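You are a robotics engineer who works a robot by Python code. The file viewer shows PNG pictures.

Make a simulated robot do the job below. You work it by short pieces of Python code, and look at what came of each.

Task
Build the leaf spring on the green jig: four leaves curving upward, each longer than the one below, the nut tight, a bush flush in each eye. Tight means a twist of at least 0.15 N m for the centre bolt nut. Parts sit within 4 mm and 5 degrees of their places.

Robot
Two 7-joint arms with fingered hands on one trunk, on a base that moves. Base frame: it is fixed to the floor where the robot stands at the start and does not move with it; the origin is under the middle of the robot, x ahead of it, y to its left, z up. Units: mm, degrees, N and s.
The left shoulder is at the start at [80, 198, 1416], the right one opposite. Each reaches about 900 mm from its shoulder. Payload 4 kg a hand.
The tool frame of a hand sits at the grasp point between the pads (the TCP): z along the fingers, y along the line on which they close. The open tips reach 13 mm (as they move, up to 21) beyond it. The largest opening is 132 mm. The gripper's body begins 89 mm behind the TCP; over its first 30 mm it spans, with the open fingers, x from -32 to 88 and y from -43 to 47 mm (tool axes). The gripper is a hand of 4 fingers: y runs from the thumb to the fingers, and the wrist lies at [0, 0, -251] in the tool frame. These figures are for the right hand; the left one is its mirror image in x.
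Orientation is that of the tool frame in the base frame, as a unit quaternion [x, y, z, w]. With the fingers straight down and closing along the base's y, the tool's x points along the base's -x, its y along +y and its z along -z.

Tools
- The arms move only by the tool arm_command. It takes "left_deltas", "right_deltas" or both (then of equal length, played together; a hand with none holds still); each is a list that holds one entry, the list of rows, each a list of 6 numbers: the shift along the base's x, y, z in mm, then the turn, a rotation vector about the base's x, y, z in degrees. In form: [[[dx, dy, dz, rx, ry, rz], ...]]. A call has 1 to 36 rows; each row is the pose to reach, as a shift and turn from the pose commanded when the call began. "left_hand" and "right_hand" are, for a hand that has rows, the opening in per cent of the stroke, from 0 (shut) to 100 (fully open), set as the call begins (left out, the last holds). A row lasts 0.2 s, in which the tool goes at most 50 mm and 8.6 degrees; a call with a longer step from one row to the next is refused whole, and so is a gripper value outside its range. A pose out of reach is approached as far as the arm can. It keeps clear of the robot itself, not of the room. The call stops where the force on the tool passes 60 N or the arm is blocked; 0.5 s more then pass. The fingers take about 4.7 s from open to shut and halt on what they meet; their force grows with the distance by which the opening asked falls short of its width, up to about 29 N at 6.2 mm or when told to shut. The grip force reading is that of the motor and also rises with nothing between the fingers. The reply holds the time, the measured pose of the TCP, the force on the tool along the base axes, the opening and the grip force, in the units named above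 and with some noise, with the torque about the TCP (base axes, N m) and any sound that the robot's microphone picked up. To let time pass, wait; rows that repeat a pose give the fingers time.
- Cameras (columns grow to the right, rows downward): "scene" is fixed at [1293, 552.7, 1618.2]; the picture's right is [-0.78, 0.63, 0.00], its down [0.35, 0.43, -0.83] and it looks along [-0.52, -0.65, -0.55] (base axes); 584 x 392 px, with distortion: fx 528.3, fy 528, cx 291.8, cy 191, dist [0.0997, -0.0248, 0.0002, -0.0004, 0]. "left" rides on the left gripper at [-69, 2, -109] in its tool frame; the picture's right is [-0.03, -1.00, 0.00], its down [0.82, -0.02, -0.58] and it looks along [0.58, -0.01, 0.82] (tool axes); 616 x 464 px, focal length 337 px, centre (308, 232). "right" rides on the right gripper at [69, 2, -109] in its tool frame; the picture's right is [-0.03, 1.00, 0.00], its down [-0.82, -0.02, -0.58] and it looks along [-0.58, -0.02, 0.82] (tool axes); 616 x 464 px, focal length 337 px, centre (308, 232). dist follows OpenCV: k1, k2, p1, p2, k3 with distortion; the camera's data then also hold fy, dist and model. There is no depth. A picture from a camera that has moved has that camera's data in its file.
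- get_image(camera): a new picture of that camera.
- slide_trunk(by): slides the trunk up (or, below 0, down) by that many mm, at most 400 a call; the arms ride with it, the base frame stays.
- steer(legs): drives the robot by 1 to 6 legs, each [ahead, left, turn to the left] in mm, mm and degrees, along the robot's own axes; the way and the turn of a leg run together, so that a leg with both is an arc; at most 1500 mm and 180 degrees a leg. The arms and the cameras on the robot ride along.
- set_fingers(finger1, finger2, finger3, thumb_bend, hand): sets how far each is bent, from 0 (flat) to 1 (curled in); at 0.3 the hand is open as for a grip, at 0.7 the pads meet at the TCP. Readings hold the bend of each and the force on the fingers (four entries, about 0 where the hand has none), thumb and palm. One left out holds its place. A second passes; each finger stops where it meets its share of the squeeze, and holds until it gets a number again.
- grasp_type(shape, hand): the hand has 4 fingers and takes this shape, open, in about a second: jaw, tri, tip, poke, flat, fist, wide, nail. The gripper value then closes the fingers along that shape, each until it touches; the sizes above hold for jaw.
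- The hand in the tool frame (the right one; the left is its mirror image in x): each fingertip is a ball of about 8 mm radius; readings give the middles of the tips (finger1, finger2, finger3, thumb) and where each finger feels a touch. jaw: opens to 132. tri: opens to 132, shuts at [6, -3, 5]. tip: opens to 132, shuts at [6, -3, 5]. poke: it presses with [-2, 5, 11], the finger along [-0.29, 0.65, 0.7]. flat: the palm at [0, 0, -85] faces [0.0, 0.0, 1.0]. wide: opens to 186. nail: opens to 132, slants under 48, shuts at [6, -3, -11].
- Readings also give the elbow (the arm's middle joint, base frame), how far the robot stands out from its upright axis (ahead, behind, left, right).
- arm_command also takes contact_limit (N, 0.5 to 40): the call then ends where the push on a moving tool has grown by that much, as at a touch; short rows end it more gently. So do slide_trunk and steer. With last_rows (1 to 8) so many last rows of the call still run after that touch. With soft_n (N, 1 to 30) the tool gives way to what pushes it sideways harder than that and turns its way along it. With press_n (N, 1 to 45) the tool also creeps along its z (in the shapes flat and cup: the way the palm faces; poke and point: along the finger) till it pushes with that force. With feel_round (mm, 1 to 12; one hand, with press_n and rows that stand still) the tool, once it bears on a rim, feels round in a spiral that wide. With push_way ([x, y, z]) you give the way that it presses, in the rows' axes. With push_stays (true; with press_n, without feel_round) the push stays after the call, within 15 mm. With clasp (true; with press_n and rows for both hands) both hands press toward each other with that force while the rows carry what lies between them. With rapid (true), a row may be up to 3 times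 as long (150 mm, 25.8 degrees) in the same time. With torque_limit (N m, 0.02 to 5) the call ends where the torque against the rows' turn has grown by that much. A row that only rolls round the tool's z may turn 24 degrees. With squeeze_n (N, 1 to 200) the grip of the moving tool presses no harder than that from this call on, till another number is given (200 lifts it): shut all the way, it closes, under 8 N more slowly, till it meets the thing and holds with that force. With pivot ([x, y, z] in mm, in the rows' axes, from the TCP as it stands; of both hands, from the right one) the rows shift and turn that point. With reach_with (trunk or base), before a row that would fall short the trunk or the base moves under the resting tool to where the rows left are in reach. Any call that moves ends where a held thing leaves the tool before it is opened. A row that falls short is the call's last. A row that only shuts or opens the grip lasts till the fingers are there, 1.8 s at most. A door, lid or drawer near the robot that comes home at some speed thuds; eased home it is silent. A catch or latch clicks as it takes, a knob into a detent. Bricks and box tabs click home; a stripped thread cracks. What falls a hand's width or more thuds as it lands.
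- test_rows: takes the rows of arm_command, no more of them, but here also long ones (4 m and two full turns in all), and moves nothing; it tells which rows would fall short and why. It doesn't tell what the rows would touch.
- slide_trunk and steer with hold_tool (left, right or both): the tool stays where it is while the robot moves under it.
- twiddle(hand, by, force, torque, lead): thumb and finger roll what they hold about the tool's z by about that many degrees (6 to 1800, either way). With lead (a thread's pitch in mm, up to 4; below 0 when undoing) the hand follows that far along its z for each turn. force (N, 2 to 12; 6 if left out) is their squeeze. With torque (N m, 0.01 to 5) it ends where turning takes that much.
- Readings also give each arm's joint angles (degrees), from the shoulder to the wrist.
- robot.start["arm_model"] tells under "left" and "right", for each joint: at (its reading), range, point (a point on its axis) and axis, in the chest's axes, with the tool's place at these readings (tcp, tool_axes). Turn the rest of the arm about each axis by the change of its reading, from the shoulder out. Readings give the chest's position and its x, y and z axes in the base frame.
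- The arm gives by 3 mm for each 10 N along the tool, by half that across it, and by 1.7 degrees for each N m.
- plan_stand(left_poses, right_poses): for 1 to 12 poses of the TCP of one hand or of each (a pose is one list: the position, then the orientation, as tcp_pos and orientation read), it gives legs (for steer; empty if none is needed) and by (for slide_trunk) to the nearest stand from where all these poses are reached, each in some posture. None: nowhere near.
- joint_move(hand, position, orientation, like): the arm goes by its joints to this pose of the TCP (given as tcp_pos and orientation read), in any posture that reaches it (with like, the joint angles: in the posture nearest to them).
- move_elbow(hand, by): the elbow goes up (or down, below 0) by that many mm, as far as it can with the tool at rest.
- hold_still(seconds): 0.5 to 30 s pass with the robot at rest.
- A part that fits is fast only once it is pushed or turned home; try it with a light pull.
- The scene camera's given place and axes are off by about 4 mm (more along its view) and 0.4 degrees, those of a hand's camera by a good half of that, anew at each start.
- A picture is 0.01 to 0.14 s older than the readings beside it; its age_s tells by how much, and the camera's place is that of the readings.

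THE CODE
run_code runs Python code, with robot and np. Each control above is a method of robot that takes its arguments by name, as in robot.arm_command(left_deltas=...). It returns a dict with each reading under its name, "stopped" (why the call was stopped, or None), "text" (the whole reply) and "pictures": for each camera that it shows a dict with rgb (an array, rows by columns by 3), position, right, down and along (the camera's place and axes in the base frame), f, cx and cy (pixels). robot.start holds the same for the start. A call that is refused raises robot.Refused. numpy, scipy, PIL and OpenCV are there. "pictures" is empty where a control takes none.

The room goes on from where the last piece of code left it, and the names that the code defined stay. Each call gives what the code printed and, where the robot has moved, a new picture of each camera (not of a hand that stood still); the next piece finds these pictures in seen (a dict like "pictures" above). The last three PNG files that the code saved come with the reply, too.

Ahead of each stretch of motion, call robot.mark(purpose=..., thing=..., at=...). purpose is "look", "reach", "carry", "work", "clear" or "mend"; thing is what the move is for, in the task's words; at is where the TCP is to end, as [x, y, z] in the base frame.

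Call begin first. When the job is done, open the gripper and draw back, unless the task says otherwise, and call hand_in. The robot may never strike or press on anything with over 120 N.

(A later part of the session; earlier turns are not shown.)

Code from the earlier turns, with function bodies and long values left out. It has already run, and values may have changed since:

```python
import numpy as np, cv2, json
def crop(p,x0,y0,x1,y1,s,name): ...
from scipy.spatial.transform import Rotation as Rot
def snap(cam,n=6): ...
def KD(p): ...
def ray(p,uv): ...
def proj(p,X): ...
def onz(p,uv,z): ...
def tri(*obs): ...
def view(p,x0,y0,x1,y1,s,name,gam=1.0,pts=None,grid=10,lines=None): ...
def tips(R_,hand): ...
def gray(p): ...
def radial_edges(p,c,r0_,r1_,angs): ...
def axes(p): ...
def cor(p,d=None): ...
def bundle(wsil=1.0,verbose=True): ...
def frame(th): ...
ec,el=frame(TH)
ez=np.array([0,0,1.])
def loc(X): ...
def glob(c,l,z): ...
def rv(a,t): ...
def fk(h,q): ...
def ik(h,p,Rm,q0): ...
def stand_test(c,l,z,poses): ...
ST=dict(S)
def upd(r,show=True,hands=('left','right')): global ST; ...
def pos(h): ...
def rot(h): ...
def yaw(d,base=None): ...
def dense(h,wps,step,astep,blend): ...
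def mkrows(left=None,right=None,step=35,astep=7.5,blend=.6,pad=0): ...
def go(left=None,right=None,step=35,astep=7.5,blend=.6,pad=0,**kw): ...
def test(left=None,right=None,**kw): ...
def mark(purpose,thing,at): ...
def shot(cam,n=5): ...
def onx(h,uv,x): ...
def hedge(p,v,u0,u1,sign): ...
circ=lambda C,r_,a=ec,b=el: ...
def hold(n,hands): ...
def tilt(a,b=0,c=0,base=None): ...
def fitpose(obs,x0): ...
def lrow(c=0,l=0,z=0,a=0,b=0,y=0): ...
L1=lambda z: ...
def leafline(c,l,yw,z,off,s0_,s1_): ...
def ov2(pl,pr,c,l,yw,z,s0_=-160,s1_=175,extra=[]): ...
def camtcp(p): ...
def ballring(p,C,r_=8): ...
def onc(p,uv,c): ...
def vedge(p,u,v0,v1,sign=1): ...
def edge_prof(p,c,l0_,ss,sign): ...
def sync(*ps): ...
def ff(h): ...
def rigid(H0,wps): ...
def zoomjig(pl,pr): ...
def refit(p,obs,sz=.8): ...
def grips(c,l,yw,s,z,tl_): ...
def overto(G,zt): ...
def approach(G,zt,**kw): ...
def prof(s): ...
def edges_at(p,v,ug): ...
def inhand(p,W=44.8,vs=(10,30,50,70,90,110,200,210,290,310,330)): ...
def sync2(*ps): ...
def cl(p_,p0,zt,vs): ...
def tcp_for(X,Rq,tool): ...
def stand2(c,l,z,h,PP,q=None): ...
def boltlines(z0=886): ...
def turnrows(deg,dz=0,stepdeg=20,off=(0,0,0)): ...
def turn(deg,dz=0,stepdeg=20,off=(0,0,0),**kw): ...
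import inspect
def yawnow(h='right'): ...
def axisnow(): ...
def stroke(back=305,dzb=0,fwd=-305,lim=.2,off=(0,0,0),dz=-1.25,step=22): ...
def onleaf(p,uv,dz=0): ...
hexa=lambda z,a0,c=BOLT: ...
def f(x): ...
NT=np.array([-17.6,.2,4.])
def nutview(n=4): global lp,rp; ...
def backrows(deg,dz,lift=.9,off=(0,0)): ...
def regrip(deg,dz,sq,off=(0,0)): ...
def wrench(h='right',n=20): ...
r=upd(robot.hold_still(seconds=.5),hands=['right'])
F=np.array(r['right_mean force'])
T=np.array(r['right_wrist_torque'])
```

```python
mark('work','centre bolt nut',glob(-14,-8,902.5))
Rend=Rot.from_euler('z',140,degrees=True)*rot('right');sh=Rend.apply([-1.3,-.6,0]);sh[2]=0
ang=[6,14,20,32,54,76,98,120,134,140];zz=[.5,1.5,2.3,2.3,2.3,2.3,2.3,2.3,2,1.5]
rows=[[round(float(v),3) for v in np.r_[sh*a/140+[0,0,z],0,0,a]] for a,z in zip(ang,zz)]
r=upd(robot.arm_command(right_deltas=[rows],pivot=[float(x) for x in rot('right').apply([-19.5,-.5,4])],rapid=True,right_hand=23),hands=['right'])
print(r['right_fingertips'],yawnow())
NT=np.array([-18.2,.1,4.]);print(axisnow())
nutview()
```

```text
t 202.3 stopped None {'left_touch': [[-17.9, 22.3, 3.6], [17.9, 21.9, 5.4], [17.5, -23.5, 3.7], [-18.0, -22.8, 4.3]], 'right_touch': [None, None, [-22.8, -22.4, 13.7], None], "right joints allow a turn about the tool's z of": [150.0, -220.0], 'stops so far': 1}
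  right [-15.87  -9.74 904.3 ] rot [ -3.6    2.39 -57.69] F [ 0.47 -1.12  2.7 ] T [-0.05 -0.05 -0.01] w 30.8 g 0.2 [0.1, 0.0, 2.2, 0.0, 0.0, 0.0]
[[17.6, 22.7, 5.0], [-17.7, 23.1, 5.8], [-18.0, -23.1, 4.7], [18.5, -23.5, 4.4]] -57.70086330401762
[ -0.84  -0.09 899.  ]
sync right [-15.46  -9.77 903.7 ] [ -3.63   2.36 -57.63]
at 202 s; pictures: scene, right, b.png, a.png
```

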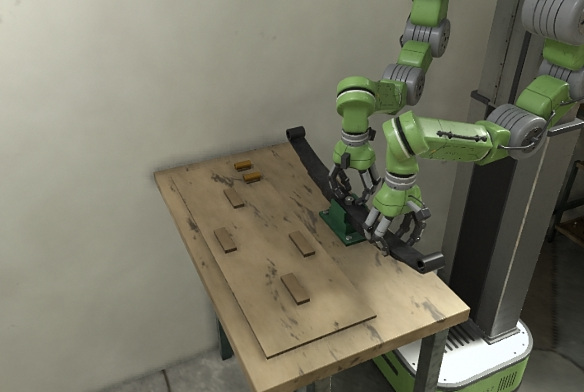

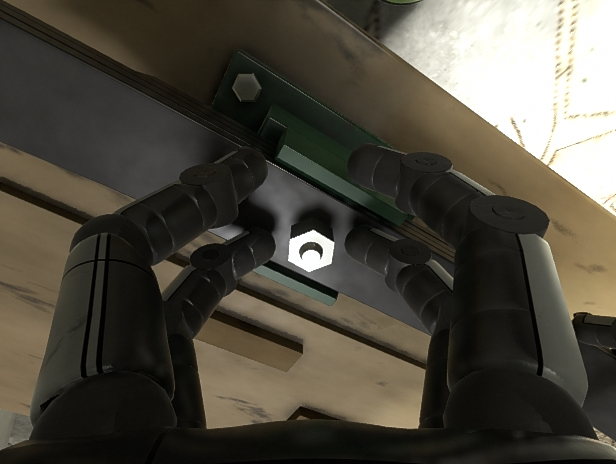

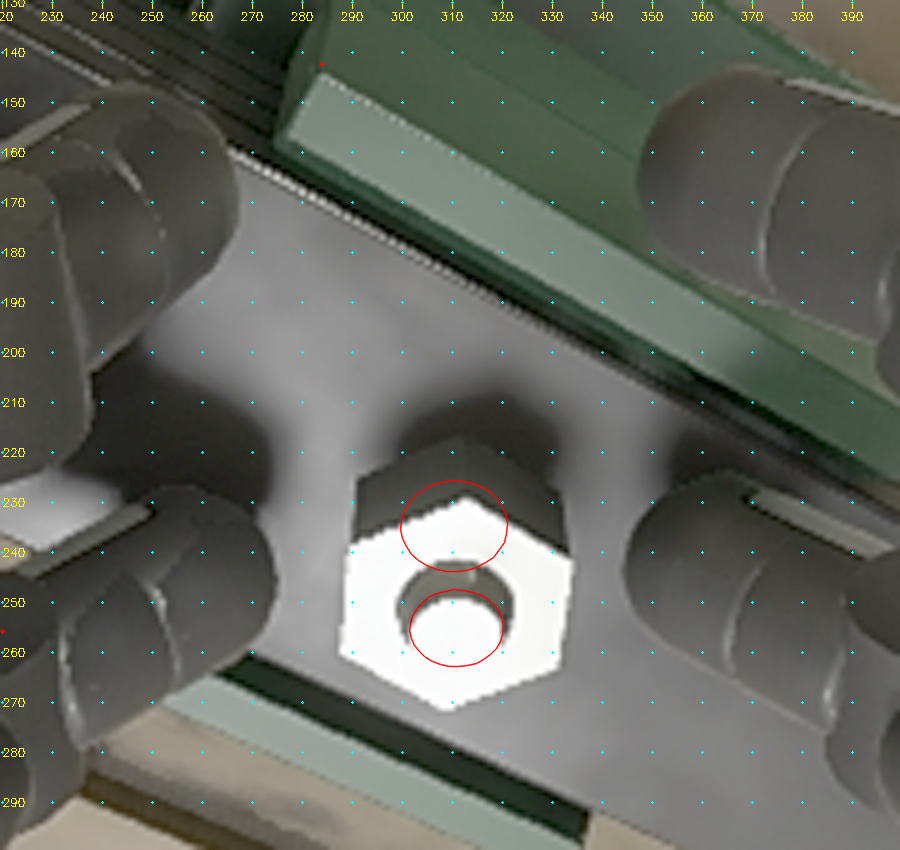

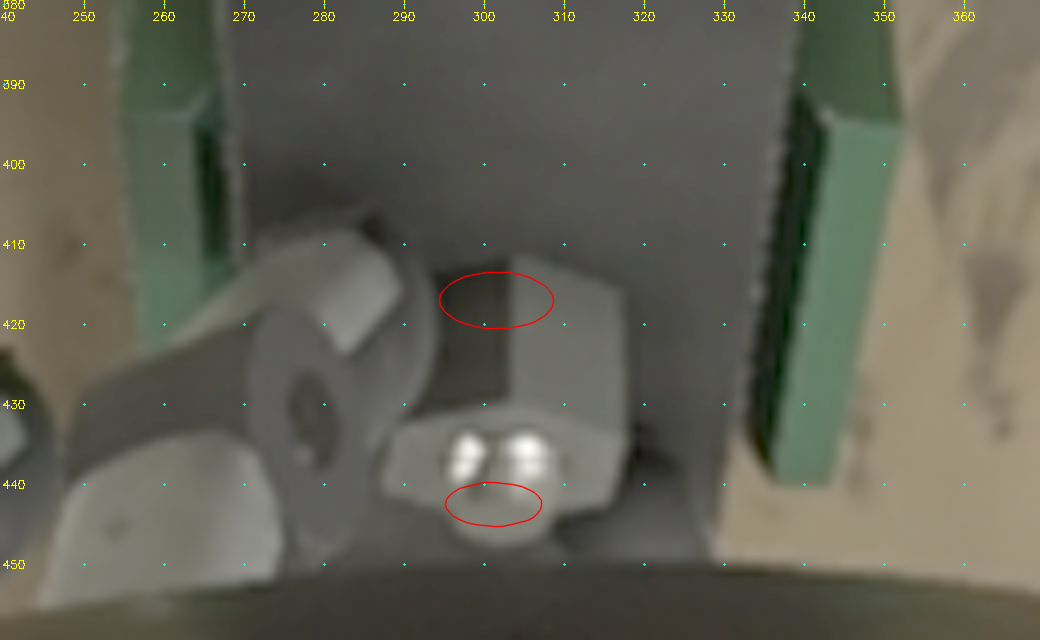

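```python
r=upd(robot.arm_command(right_deltas=[[lrow(1.7,1.0,0)]*2],right_hand=0,squeeze_n=27),hands=['right'])
print(r['right_fingertips'],axisnow())
ra=shot('right',2);view(cor(ra),220,130,400,300,5,'c.png',.55)
def tn(r):
    F=np.array(r.get('right_mean force',r['right_ft_force']));T=np.array(r['right_wrist_torque'])
    return (T+np.cross(-rot('right').apply(NT)/1000,F))[2]
print(tn(r))
if min(ff('right')[1:3])>14:
    r=turn(-60,-.1,4,torque_limit=.27)
    print(yawnow(),axisnow(),tn(r),r['right_fingertips'])
    nutview()
```

```text
t 203.1 stopped None {'left_touch': [[-17.9, 22.2, 4.1], [17.6, 22.0, 4.8], [18.0, -22.8, 3.5], [-18.2, -23.9, 4.0]], 'right_touch': [None, [-21.9, 13.5, 12.7], [-22.0, -13.4, 11.3], None], "right joints allow a turn about the tool's z of": [150.0, -220.0], 'stops so far': 1}
  right [-13.59  -8.99 902.1 ] rot [ -3.68   2.29 -57.91] F [-0.68 -0.16  1.9 ] T [ 0.03 -0.02  0.01] w 15.4 g 0.2 [0.0, 2.2, 0.7, 0.0, 0.0, 0.0]
[[18.3, 15.7, 5.0], [-17.7, 17.1, 6.1], [-17.9, -17.1, 5.0], [18.4, -13.4, 5.3]] [  1.49   0.59 896.79]
0.005921125559138667
at 203 s; pictures: scene, right, c.png
```

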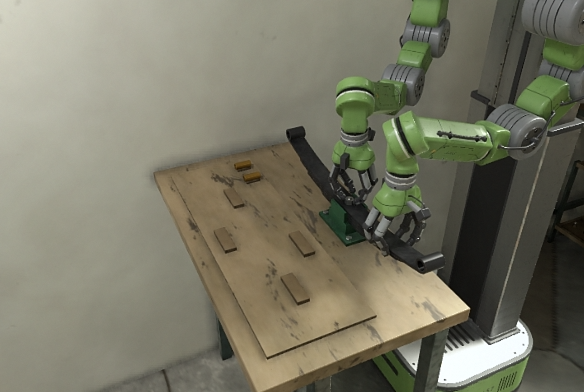

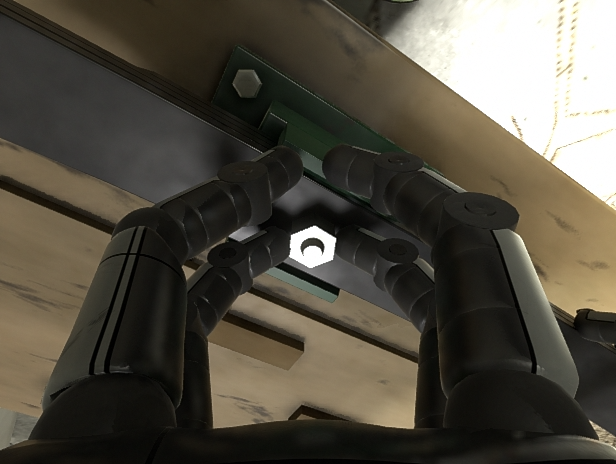

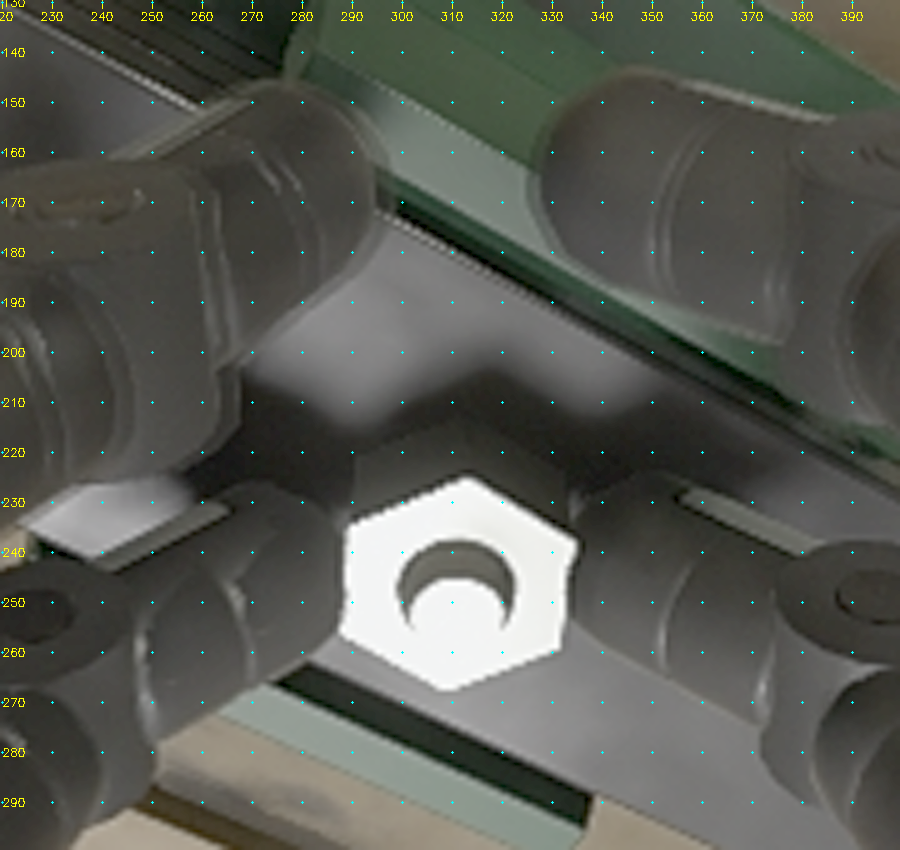

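```python
r=upd(robot.hold_still(seconds=.5),hands=['right'])
print(r['right_fingertips'],axisnow(),tn(r))
ra=shot('right',2);view(cor(ra),220,130,400,300,5,'c.png',.55)
if min(ff('right')[1:3])>14:
    r=turn(-60,-.1,4,torque_limit=.27)
    print(yawnow(),axisnow(),tn(r),r['right_fingertips'])
    nutview()
```

```text
t 204.1 stopped None {'left_mean force': [0.87, 2.46, 0.26], 'left_touch': [[-18.3, 22.7, 4.1], [18.0, 21.7, 5.0], [17.6, -22.3, 3.7], [-17.7, -22.8, 4.4]], 'right_mean force': [0.02, -0.22, 1.63], 'right_touch': [None, [-19.5, 12.4, 7.5], [-19.7, -10.0, 6.0], None], 'stops so far': 1}
  right [-13.56  -9.09 901.8 ] rot [ -3.44   2.41 -57.91] F [-0.09  0.39  1.1 ] T [0.04 0.01 0.  ] w 2.4 g 2.8 [0.0, 3.4, 2.4, 0.1, 0.1, 0.1]
[[18.1, 7.7, 5.4], [-17.7, 17.1, 6.1], [-17.7, -15.6, 3.3], [17.8, -4.1, 5.6]] [  1.52   0.51 896.54] 0.0038336787856780596
at 204 s; pictures: scene, right, c.png
```

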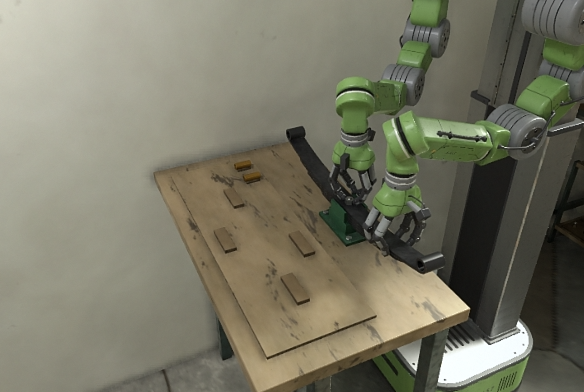

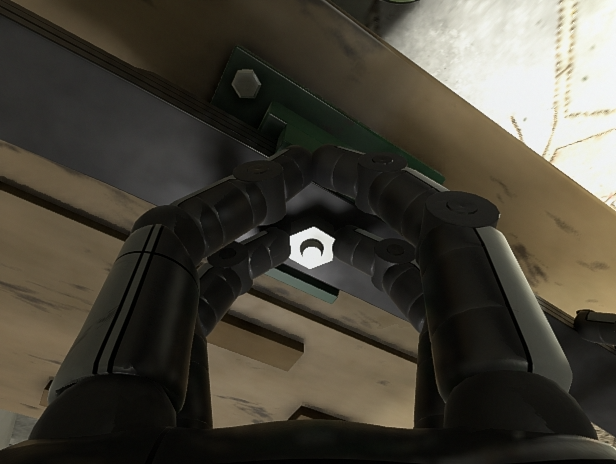

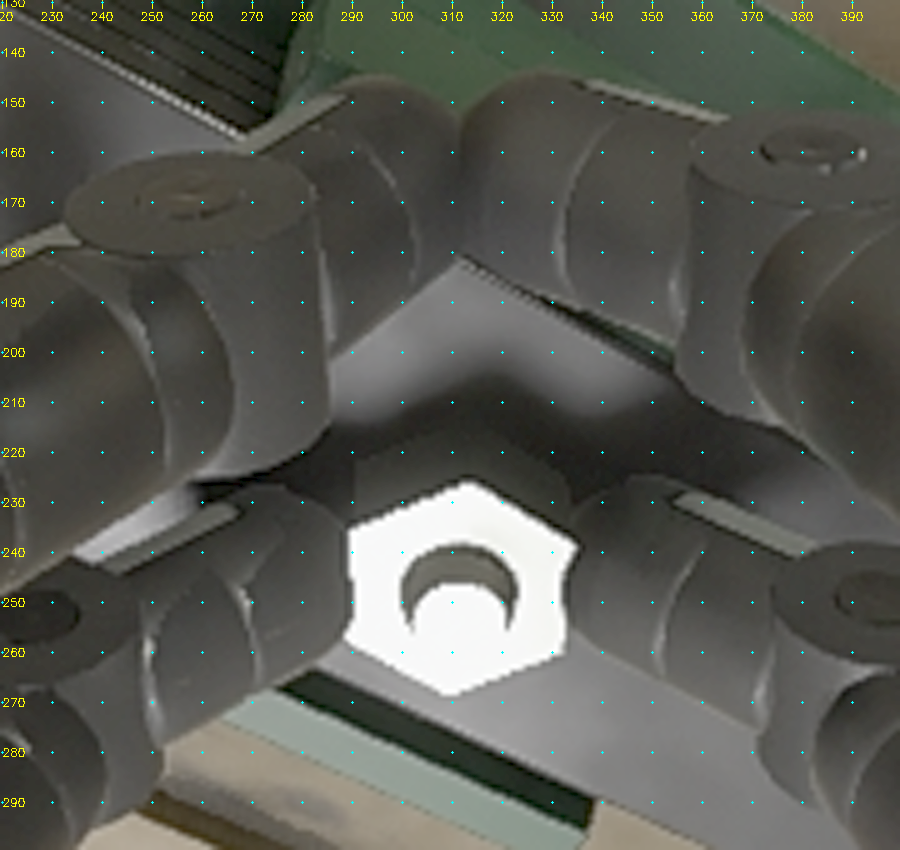

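```python
r=upd(robot.hold_still(seconds=1.0),hands=['right'])
print(r['right_fingertips'],r['right_bend'],axisnow(),tn(r))
ra=shot('right',2);view(cor(ra),220,130,400,300,5,'c.png',.55)
```

```text
t 205.1 stopped None {'left_mean force': [1.22, 2.63, -0.15], 'left_touch': [[-18.1, 22.0, 4.1], [17.5, 22.5, 4.3], [17.8, -22.9, 3.8], [-17.7, -23.3, 3.5]], 'right_mean force': [-0.29, 0.0, 1.36], 'right_touch': [None, [-18.8, 11.4, 7.1], [-19.8, -9.8, 7.7], None], 'stops so far': 1}
  right [-13.52  -9.29 902.1 ] rot [ -3.6    2.39 -57.91] F [-0.3  -0.48  2.  ] T [ 0.03 -0.07  0.01] w 3.7 g 3.3 [0.0, 3.2, 2.7, 0.0, 0.0, 0.0]
[[18.1, 7.7, 5.4], [-17.7, 17.1, 6.1], [-18.3, -15.2, 4.9], [17.8, -4.1, 5.6]] [0.7, 0.65, 0.66, 0.7] [  1.56   0.31 896.8 ] 0.008307500337586085
at 205 s; pictures: scene, c.png
```

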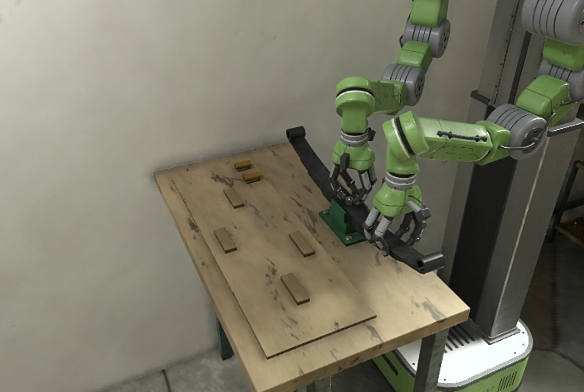

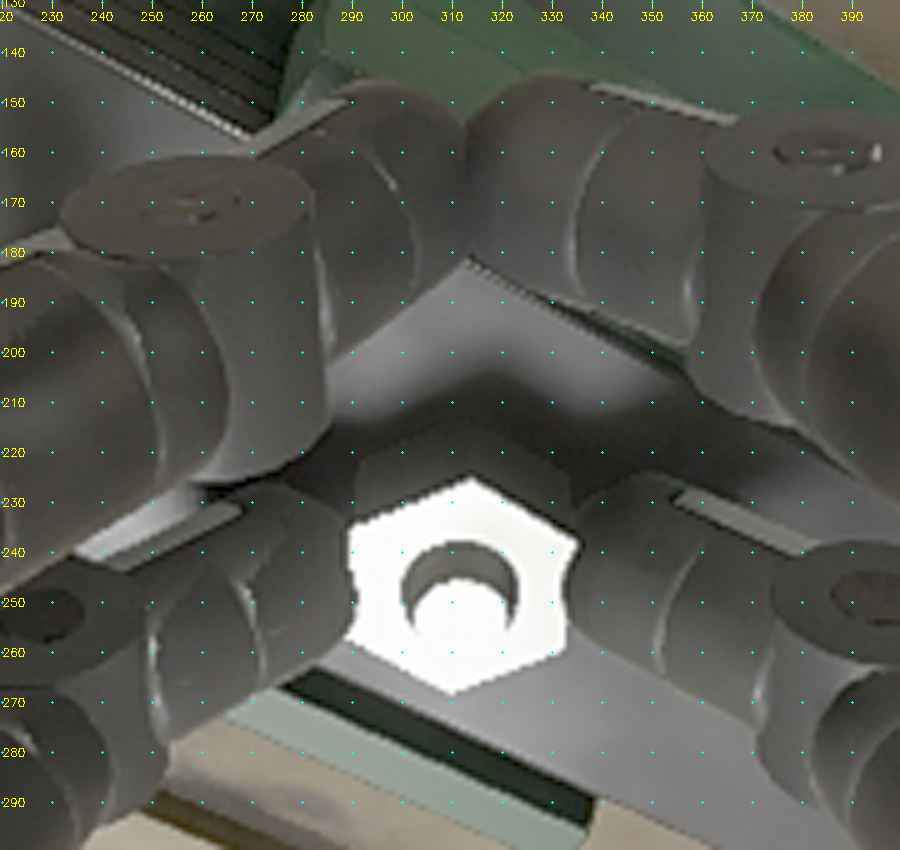

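```python
sync2(ra)
NT2=np.array([18.2,.1,4.])
G1=pos('right')+rot('right').apply(NT);G2=pos('right')+rot('right').apply(NT2)
sh=G1+.65*ec+.87*el+[0,0,1.0]-G2
Rt=yaw(-58.5)*Rot.from_euler('y',-3.5,degrees=True);rv=(Rt*rot('right').inv()).as_rotvec(degrees=True)
print(loc(G1),loc(G2),sh,rv)
fs=[0,0,0,0,0,.1,.35,.65,.9,1,1];lift=[1,2,2.5,2.8,3,3,3,3,2,.7,0]
rows=[[round(float(v),3) for v in np.r_[sh*f+[0,0,z],rv*f]] for f,z in zip(fs,lift)]
mark('work','centre bolt nut',tcp_for(G2+sh,Rt,NT2))
r=upd(robot.arm_command(right_deltas=[rows],pivot=[float(x) for x in rot('right').apply(NT2)],right_hand=23,contact_limit=8),hands=['right'])
NT=NT2;print(r['right_fingertips'],axisnow())
nutview()
```

```text
sync right [-13.86  -9.3  903.04] [ -3.51   2.41 -57.97]
[  1.23   0.28 897.77] [-29.56 -18.97 900.34] [35.24 12.29 -1.57] [ 2.01 -7.29 -0.52]
t 208.4 stopped None {'left_touch': [[-18.1, 21.9, 3.5], [18.2, 21.7, 5.3], [18.3, -23.0, 3.5], [-17.6, -23.8, 4.4]], "right joints allow a turn about the tool's z of": [150.0, -220.0], 'stops so far': 1}
  right [ 16.54  10.83 905.  ] rot [  2.87  -1.96 -58.28] F [-0.34  0.13 -0.2 ] T [-0.02  0.01  0.03] w 32.1 g 0.0 [0.0, 0.0, 0.1, 0.0, 0.0, 0.0]
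[[17.9, 24.4, 4.5], [-17.2, 22.6, 5.7], [-18.1, -23.2, 4.5], [18.4, -24.2, 5.4]] [  1.24   1.47 899.95]
sync right [ 16.27  10.17 904.73] [  2.75  -1.95 -58.36]
at 208 s; pictures: scene, right, b.png, a.png
```

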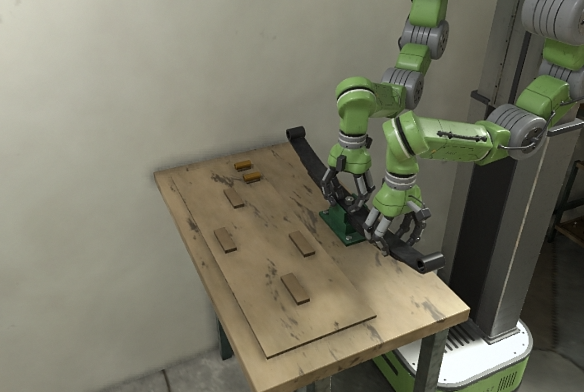

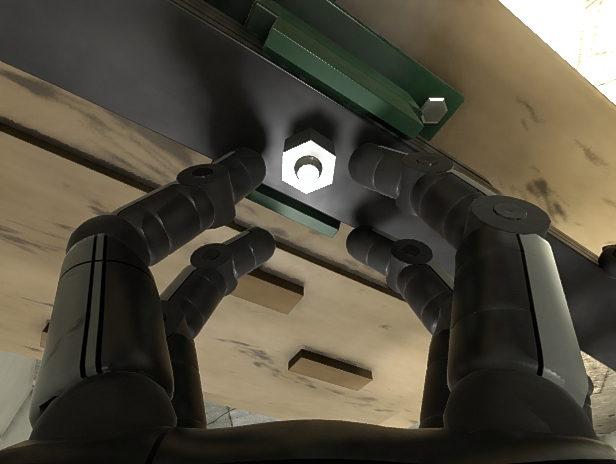

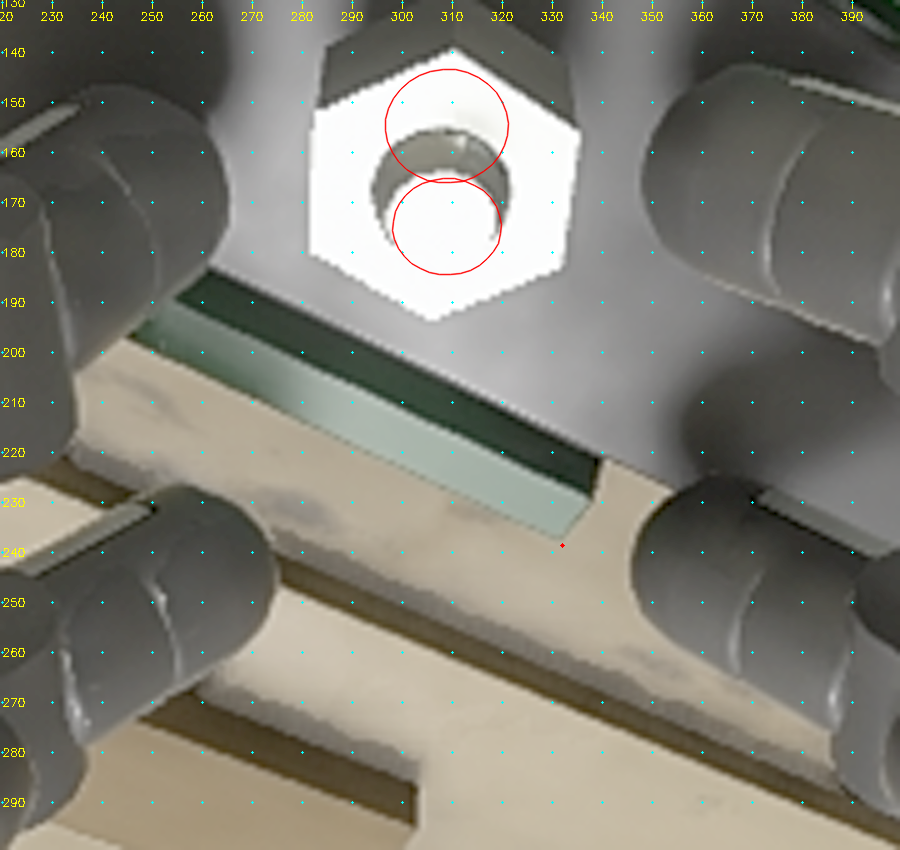

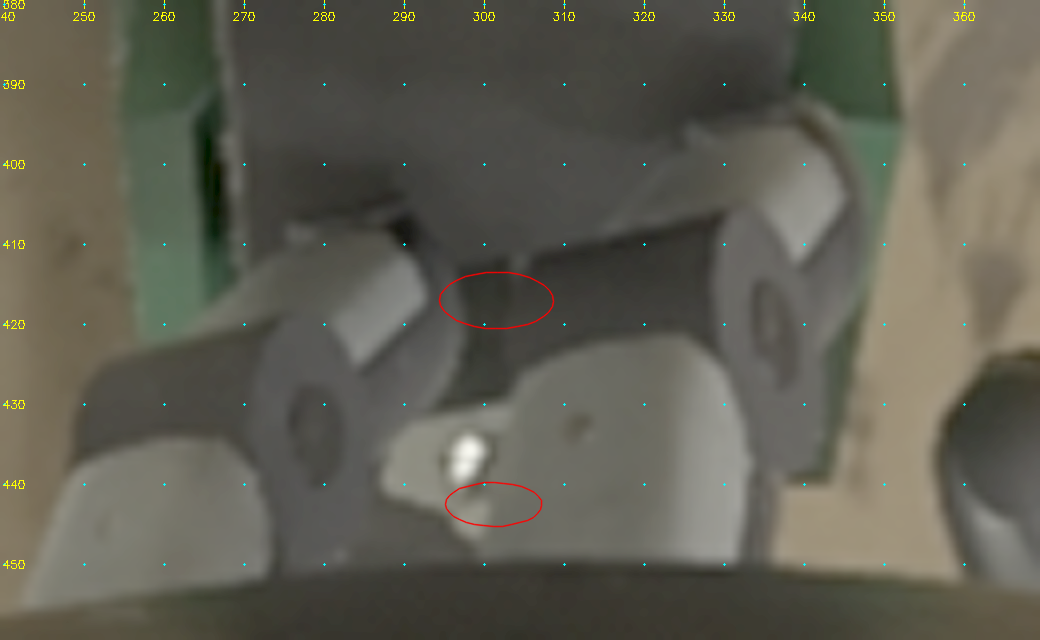

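```python
r=upd(robot.arm_command(right_deltas=[[lrow(-.1,.3,-1.6)]*5],right_hand=0,squeeze_n=27),hands=['right'])
print(r['right_fingertips'],axisnow(),tn(r))
ra=shot('right',2);view(cor(ra),220,90,400,260,5,'c.png',.55)
if min(ff('right')[0],ff('right')[4])>14:
    r=turn(-60,-.1,4,torque_limit=.27)
    print(yawnow(),axisnow(),tn(r),r['right_fingertips'])
    rp=shot('right',2);view(cor(rp),220,90,400,260,5,'b.png',.55)
```

```text
t 209.9 stopped None {'left_mean force': [1.13, 2.72, 0.0], 'left_touch': [[-18.4, 21.6, 4.3], [18.4, 22.5, 4.9], [18.7, -23.1, 3.8], [-17.4, -23.0, 3.9]], 'right_mean force': [-0.1, 0.44, 2.65], 'right_touch': [[22.3, 13.5, 12.2], None, None, [23.1, -20.7, 14.1]], "right joints allow a turn about the tool's z of": [150.0, -230.0], 'stops so far': 1}
  right [ 16.3   10.98 902.6 ] rot [  2.78  -1.89 -58.28] F [-0.72  0.86  2.1 ] T [-0.02  0.01  0.01] w 13.3 g 19.2 [1.9, 0.0, 0.1, 0.0, 0.8, 0.0]
[[17.3, 15.5, 4.5], [-17.7, 8.5, 5.9], [-18.0, -6.2, 6.2], [17.8, -17.9, 4.7]] [  0.99   1.61 897.59] 0.0180645799659681
Traceback (most recent call last):
  File "code99", line 4, in <module>
    if min(ff('right')[0],ff('right')[4])>14:
                          ~~~~~~~~~~~^^^
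IndexError: index 4 is out of bounds for axis 0 with size 4
at 210 s; pictures: scene, right, c.png
```

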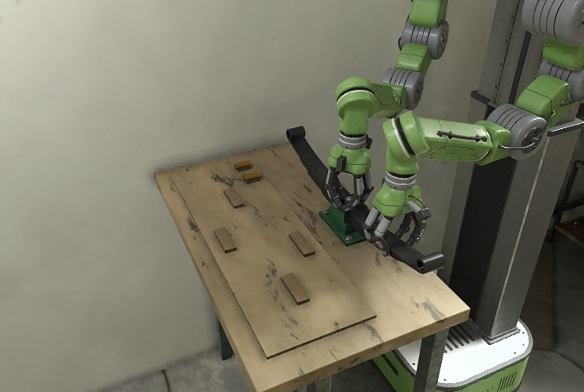

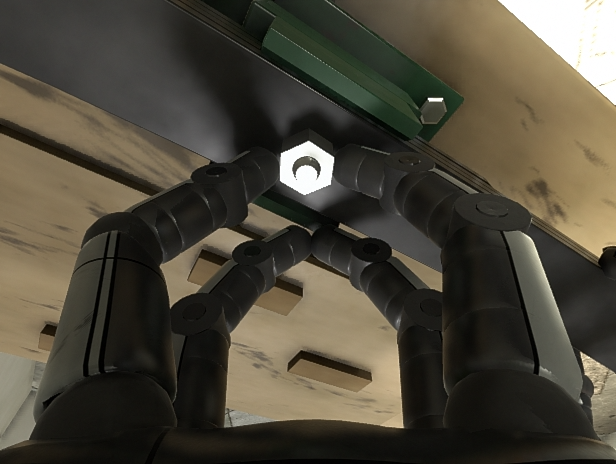

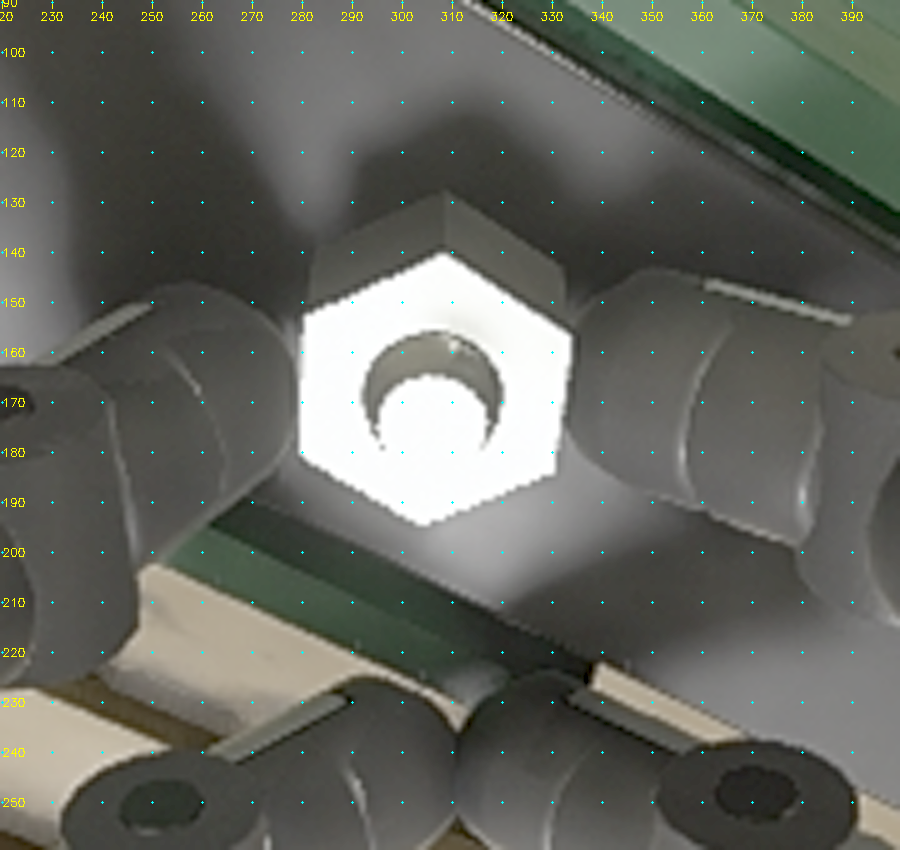

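```python
r=upd(robot.arm_command(right_deltas=[[lrow(0,0,.8)]*3],right_hand=0,squeeze_n=200),hands=['right'])
print(r['right_fingertips'],axisnow(),tn(r),ff('right'))
ra=shot('right',2);view(cor(ra),220,90,400,260,5,'c.png',.55)
```

```text
t 211.0 stopped None {'left_mean force': [0.51, 2.62, -0.05], 'left_touch': [[-17.8, 21.4, 3.7], [17.3, 21.8, 4.6], [17.9, -23.1, 3.9], [-18.0, -23.0, 3.6]], 'right_mean force': [0.81, 1.3, 0.1], 'right_touch': [[19.5, 9.3, 4.0], None, None, [18.2, -10.9, 2.7]], "right joints allow a turn about the tool's z of": [150.0, -230.0], 'stops so far': 1}
  right [ 16.71  10.97 901.7 ] rot [  2.95  -1.87 -58.51] F [-0.15  1.51 -0.5 ] T [ 0.02 -0.03 -0.06] w 13.4 g 29.0 [25.8, 0.0, 0.0, 0.1, 24.2, 0.1]
[[17.7, 13.5, 4.2], [-18.3, 5.2, 4.0], [-17.7, -3.4, 4.3], [18.0, -14.8, 3.0]] [  1.37   1.68 896.65] -0.042241191651628346 [25.8  0.   0.  24.2]
at 211 s; pictures: scene, c.png
```

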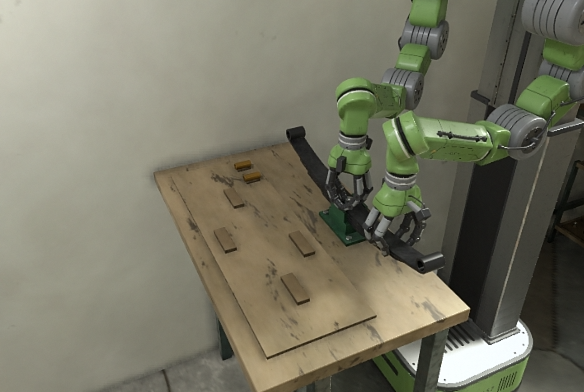

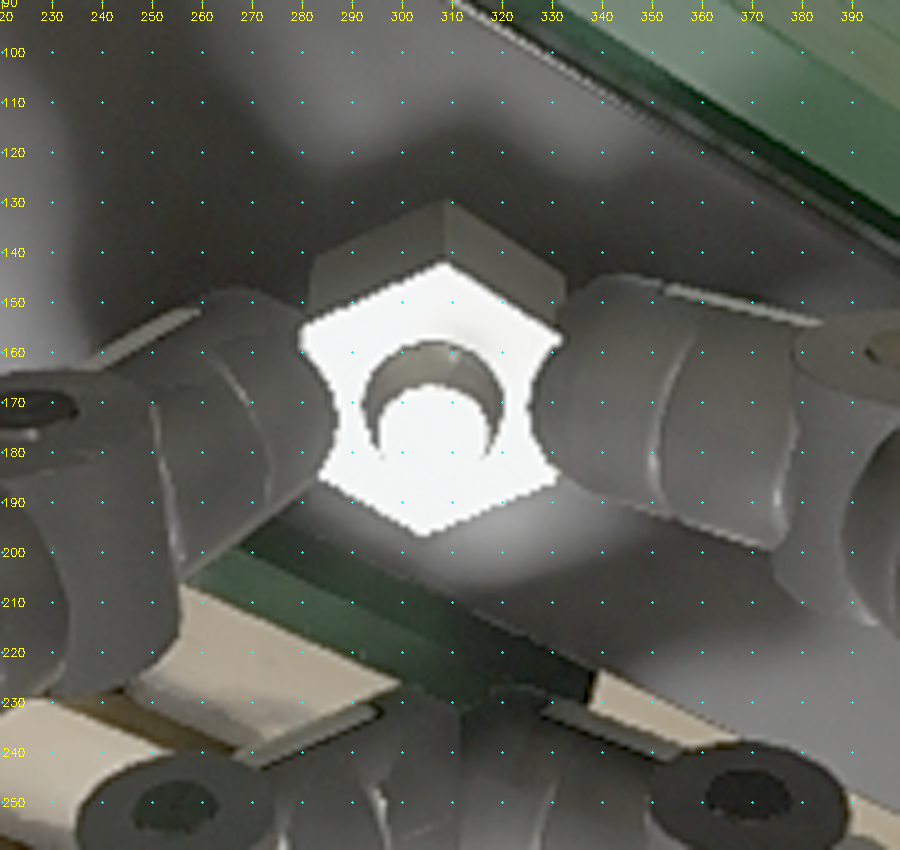

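```python
NT=np.array([18.2,-.4,4.])
r=turn(-63,-.1,3.5,torque_limit=.28)
print(yawnow(),axisnow(),tn(r),r['right_fingertips'],[l for l in r['text'].splitlines() if 'sound' in l or 'hear' in l])
rp=shot('right',2);view(cor(rp),220,90,400,260,5,'b.png',.55)
```

```text
t 214.5 stopped stopped in row 9 (right hand): the torque grew by the amount asked; the commanded pose is now the measured one {'left_touch': [[-17.7, 21.5, 4.1], [17.9, 22.4, 4.3], [18.7, -23.0, 3.8], [-18.7, -22.4, 4.2]], 'right_touch': [[17.2, 8.2, 4.8], None, None, [18.2, -11.2, 2.9]], "right joints allow a turn about the tool's z of": [120.0, -250.0], 'stops so far': 1, 'stopped in row 9 (right hand)': 'the torque grew by the amount asked; the commanded pose is now the measured one'}
  right [ 19.97   3.32 901.8 ] rot [  2.55  -2.66 -85.18] F [0.3  0.48 0.4 ] T [-0.01 -0.06  0.27] w 13.4 g 29.3 [28.3, 0.0, 0.0, 0.1, 28.0, 0.0]
-85.19794350601116 [  2.14   1.4  896.75] 0.27802693181647814 [[17.7, 13.5, 4.2], [-18.3, 5.2, 4.0], [-17.7, -3.4, 4.3], [17.5, -15.1, 4.4]] []
at 214 s; pictures: scene, right, b.png
```

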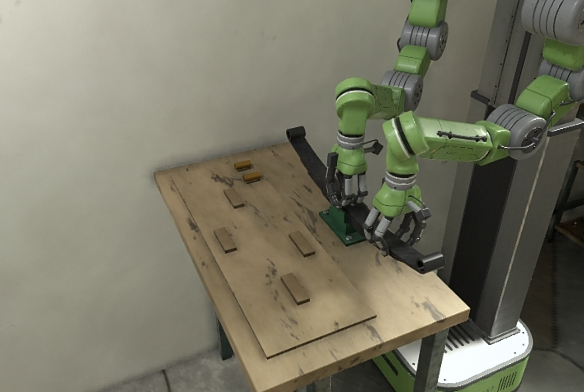

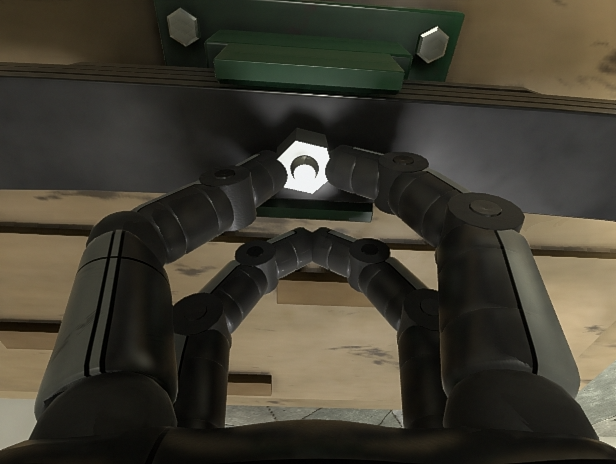

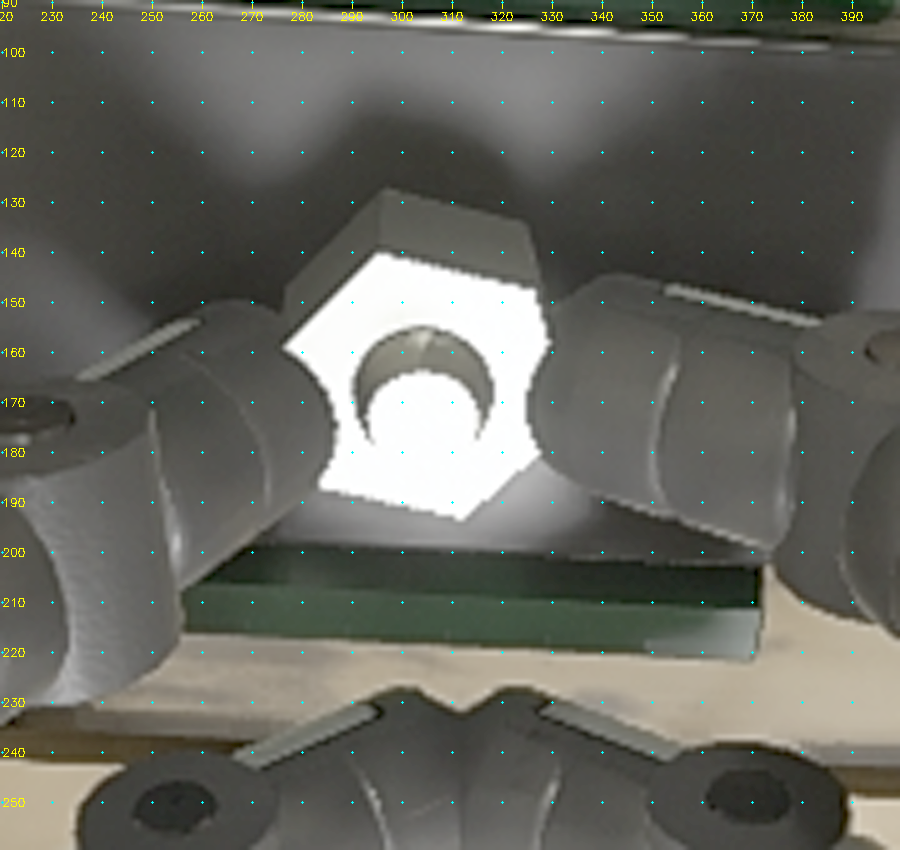

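```python
Q90=yaw(90)
mark('clear','centre bolt nut',pos('right')+[0,0,26])
rows=[lrow(z=z) for z in(0,.3,.8,1.5,5,14,24)]
r=upd(robot.arm_command(right_deltas=[rows],right_hand=25),hands=['right'])
r50=shot('right',4);l50=shot('left',4);sync2(r50)
view(cor(r50),220,70,400,240,5,'b.png',.55);view(cor(l50),240,380,370,460,8,'a.png',.55)
Rw=[(glob(45,-25,940),yaw(-55)),(glob(110,-130,940),yaw(15)),(glob(150,-270,925),yaw(70)),(glob(158.5,-351,895),Q90)]
a=mkrows(None,Rw,step=35,astep=8);print(len(a['right_deltas'][0]))
print(robot.test_rows(**a)['text'][:400])
```

```text
t 217.1 stopped None {'left_touch': [[-18.1, 21.9, 4.0], [17.4, 21.7, 5.8], [17.6, -23.0, 3.9], [-17.9, -23.5, 3.9]], "right joints allow a turn about the tool's z of": [120.0, -250.0], 'stops so far': 1}
  right [ 20.63   3.17 926.3 ] rot [  2.46  -2.58 -85.65] F [-0.85  0.11 -0.5 ] T [-0.    0.02  0.01] w 32.4 g 0.1 [0.1, 0.0, 0.0, 0.0, 0.0, 0.0]
sync right [ 20.93   4.43 926.75] [  2.63  -2.55 -85.5 ]
24
every row is in reach
right fingertips at the last pose, as now bent (base frame): [[629.0, -586.0, 890.0], [594.0, -577.0, 890.0], [605.0, -531.0, 890.0], [640.0, -539.0, 890.0]]
at 217 s; pictures: scene, right, b.png, a.png
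```

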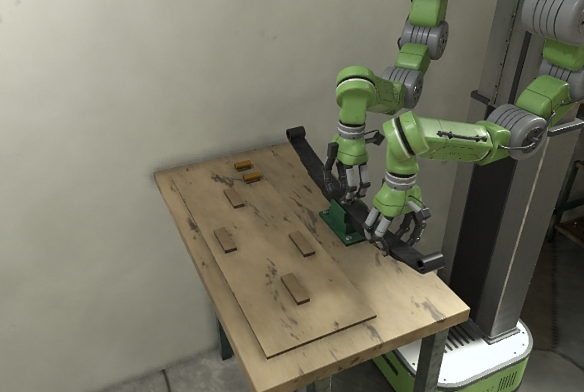

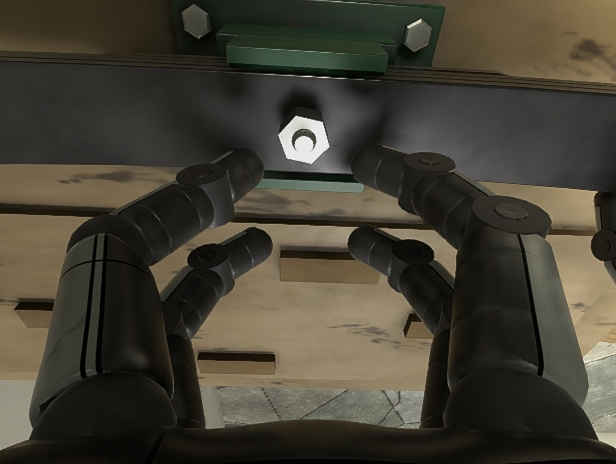

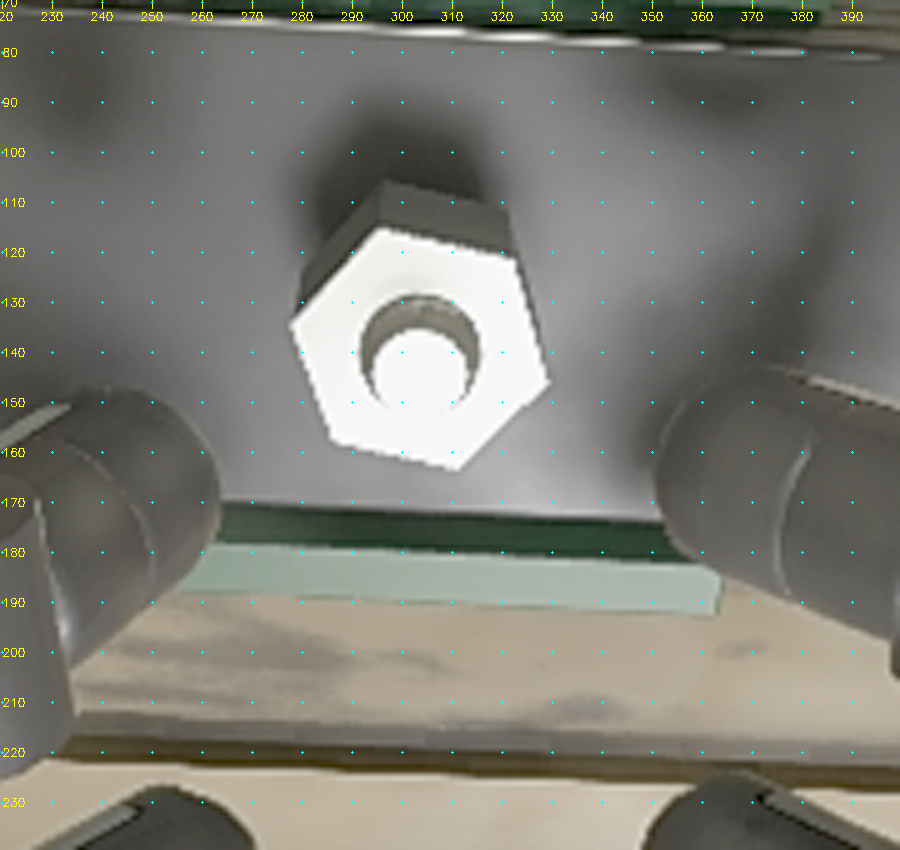

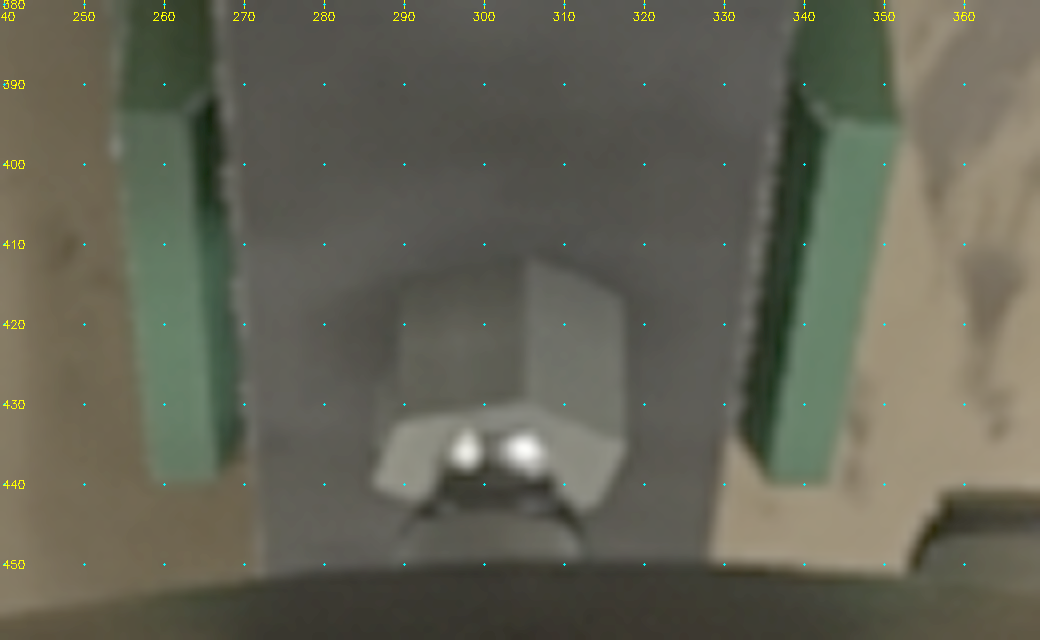

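```python
mark('reach','bush',glob(158.5,-351,846))
r=go(None,Rw,step=35,astep=8)
r51=shot('right',5);sync2(r51)
def bushlines(c0,c1,l,z,R=9.65): return [circ(glob(c,l,z),R,el,ez) for c in(c0,c1)]+[np.array([glob(c0,l+s*R,z),glob(c1,l+s*R,z)]) for s in(-1,1)]
view(cor(r51),220,100,400,270,6,'b.png',.55,lines=bushlines(118,163,-351,840))
view(cor(r51),220,100,400,270,6,'a.png',.55)
```

```text
t 222.4 stopped None {'left_touch': [[-17.9, 21.6, 3.6], [17.7, 22.0, 5.2], [17.9, -23.3, 3.7], [-17.8, -22.6, 4.5]], "right joints allow a turn about the tool's z of": [330.0, -30.0], 'stops so far': 1}
  right [ 158.84 -352.18  894.1 ] rot [ 0.36  0.04 89.96] F [-0.14  0.17  1.  ] T [-0.01 -0.02  0.02] w 32.6 g 0.1 [0.1, 0.1, 0.0, 0.0, 0.1, 0.0]
sync right [ 158.93 -352.77  893.84] [ 0.43  0.04 89.95]
at 222 s; pictures: scene, right, b.png, a.png
```

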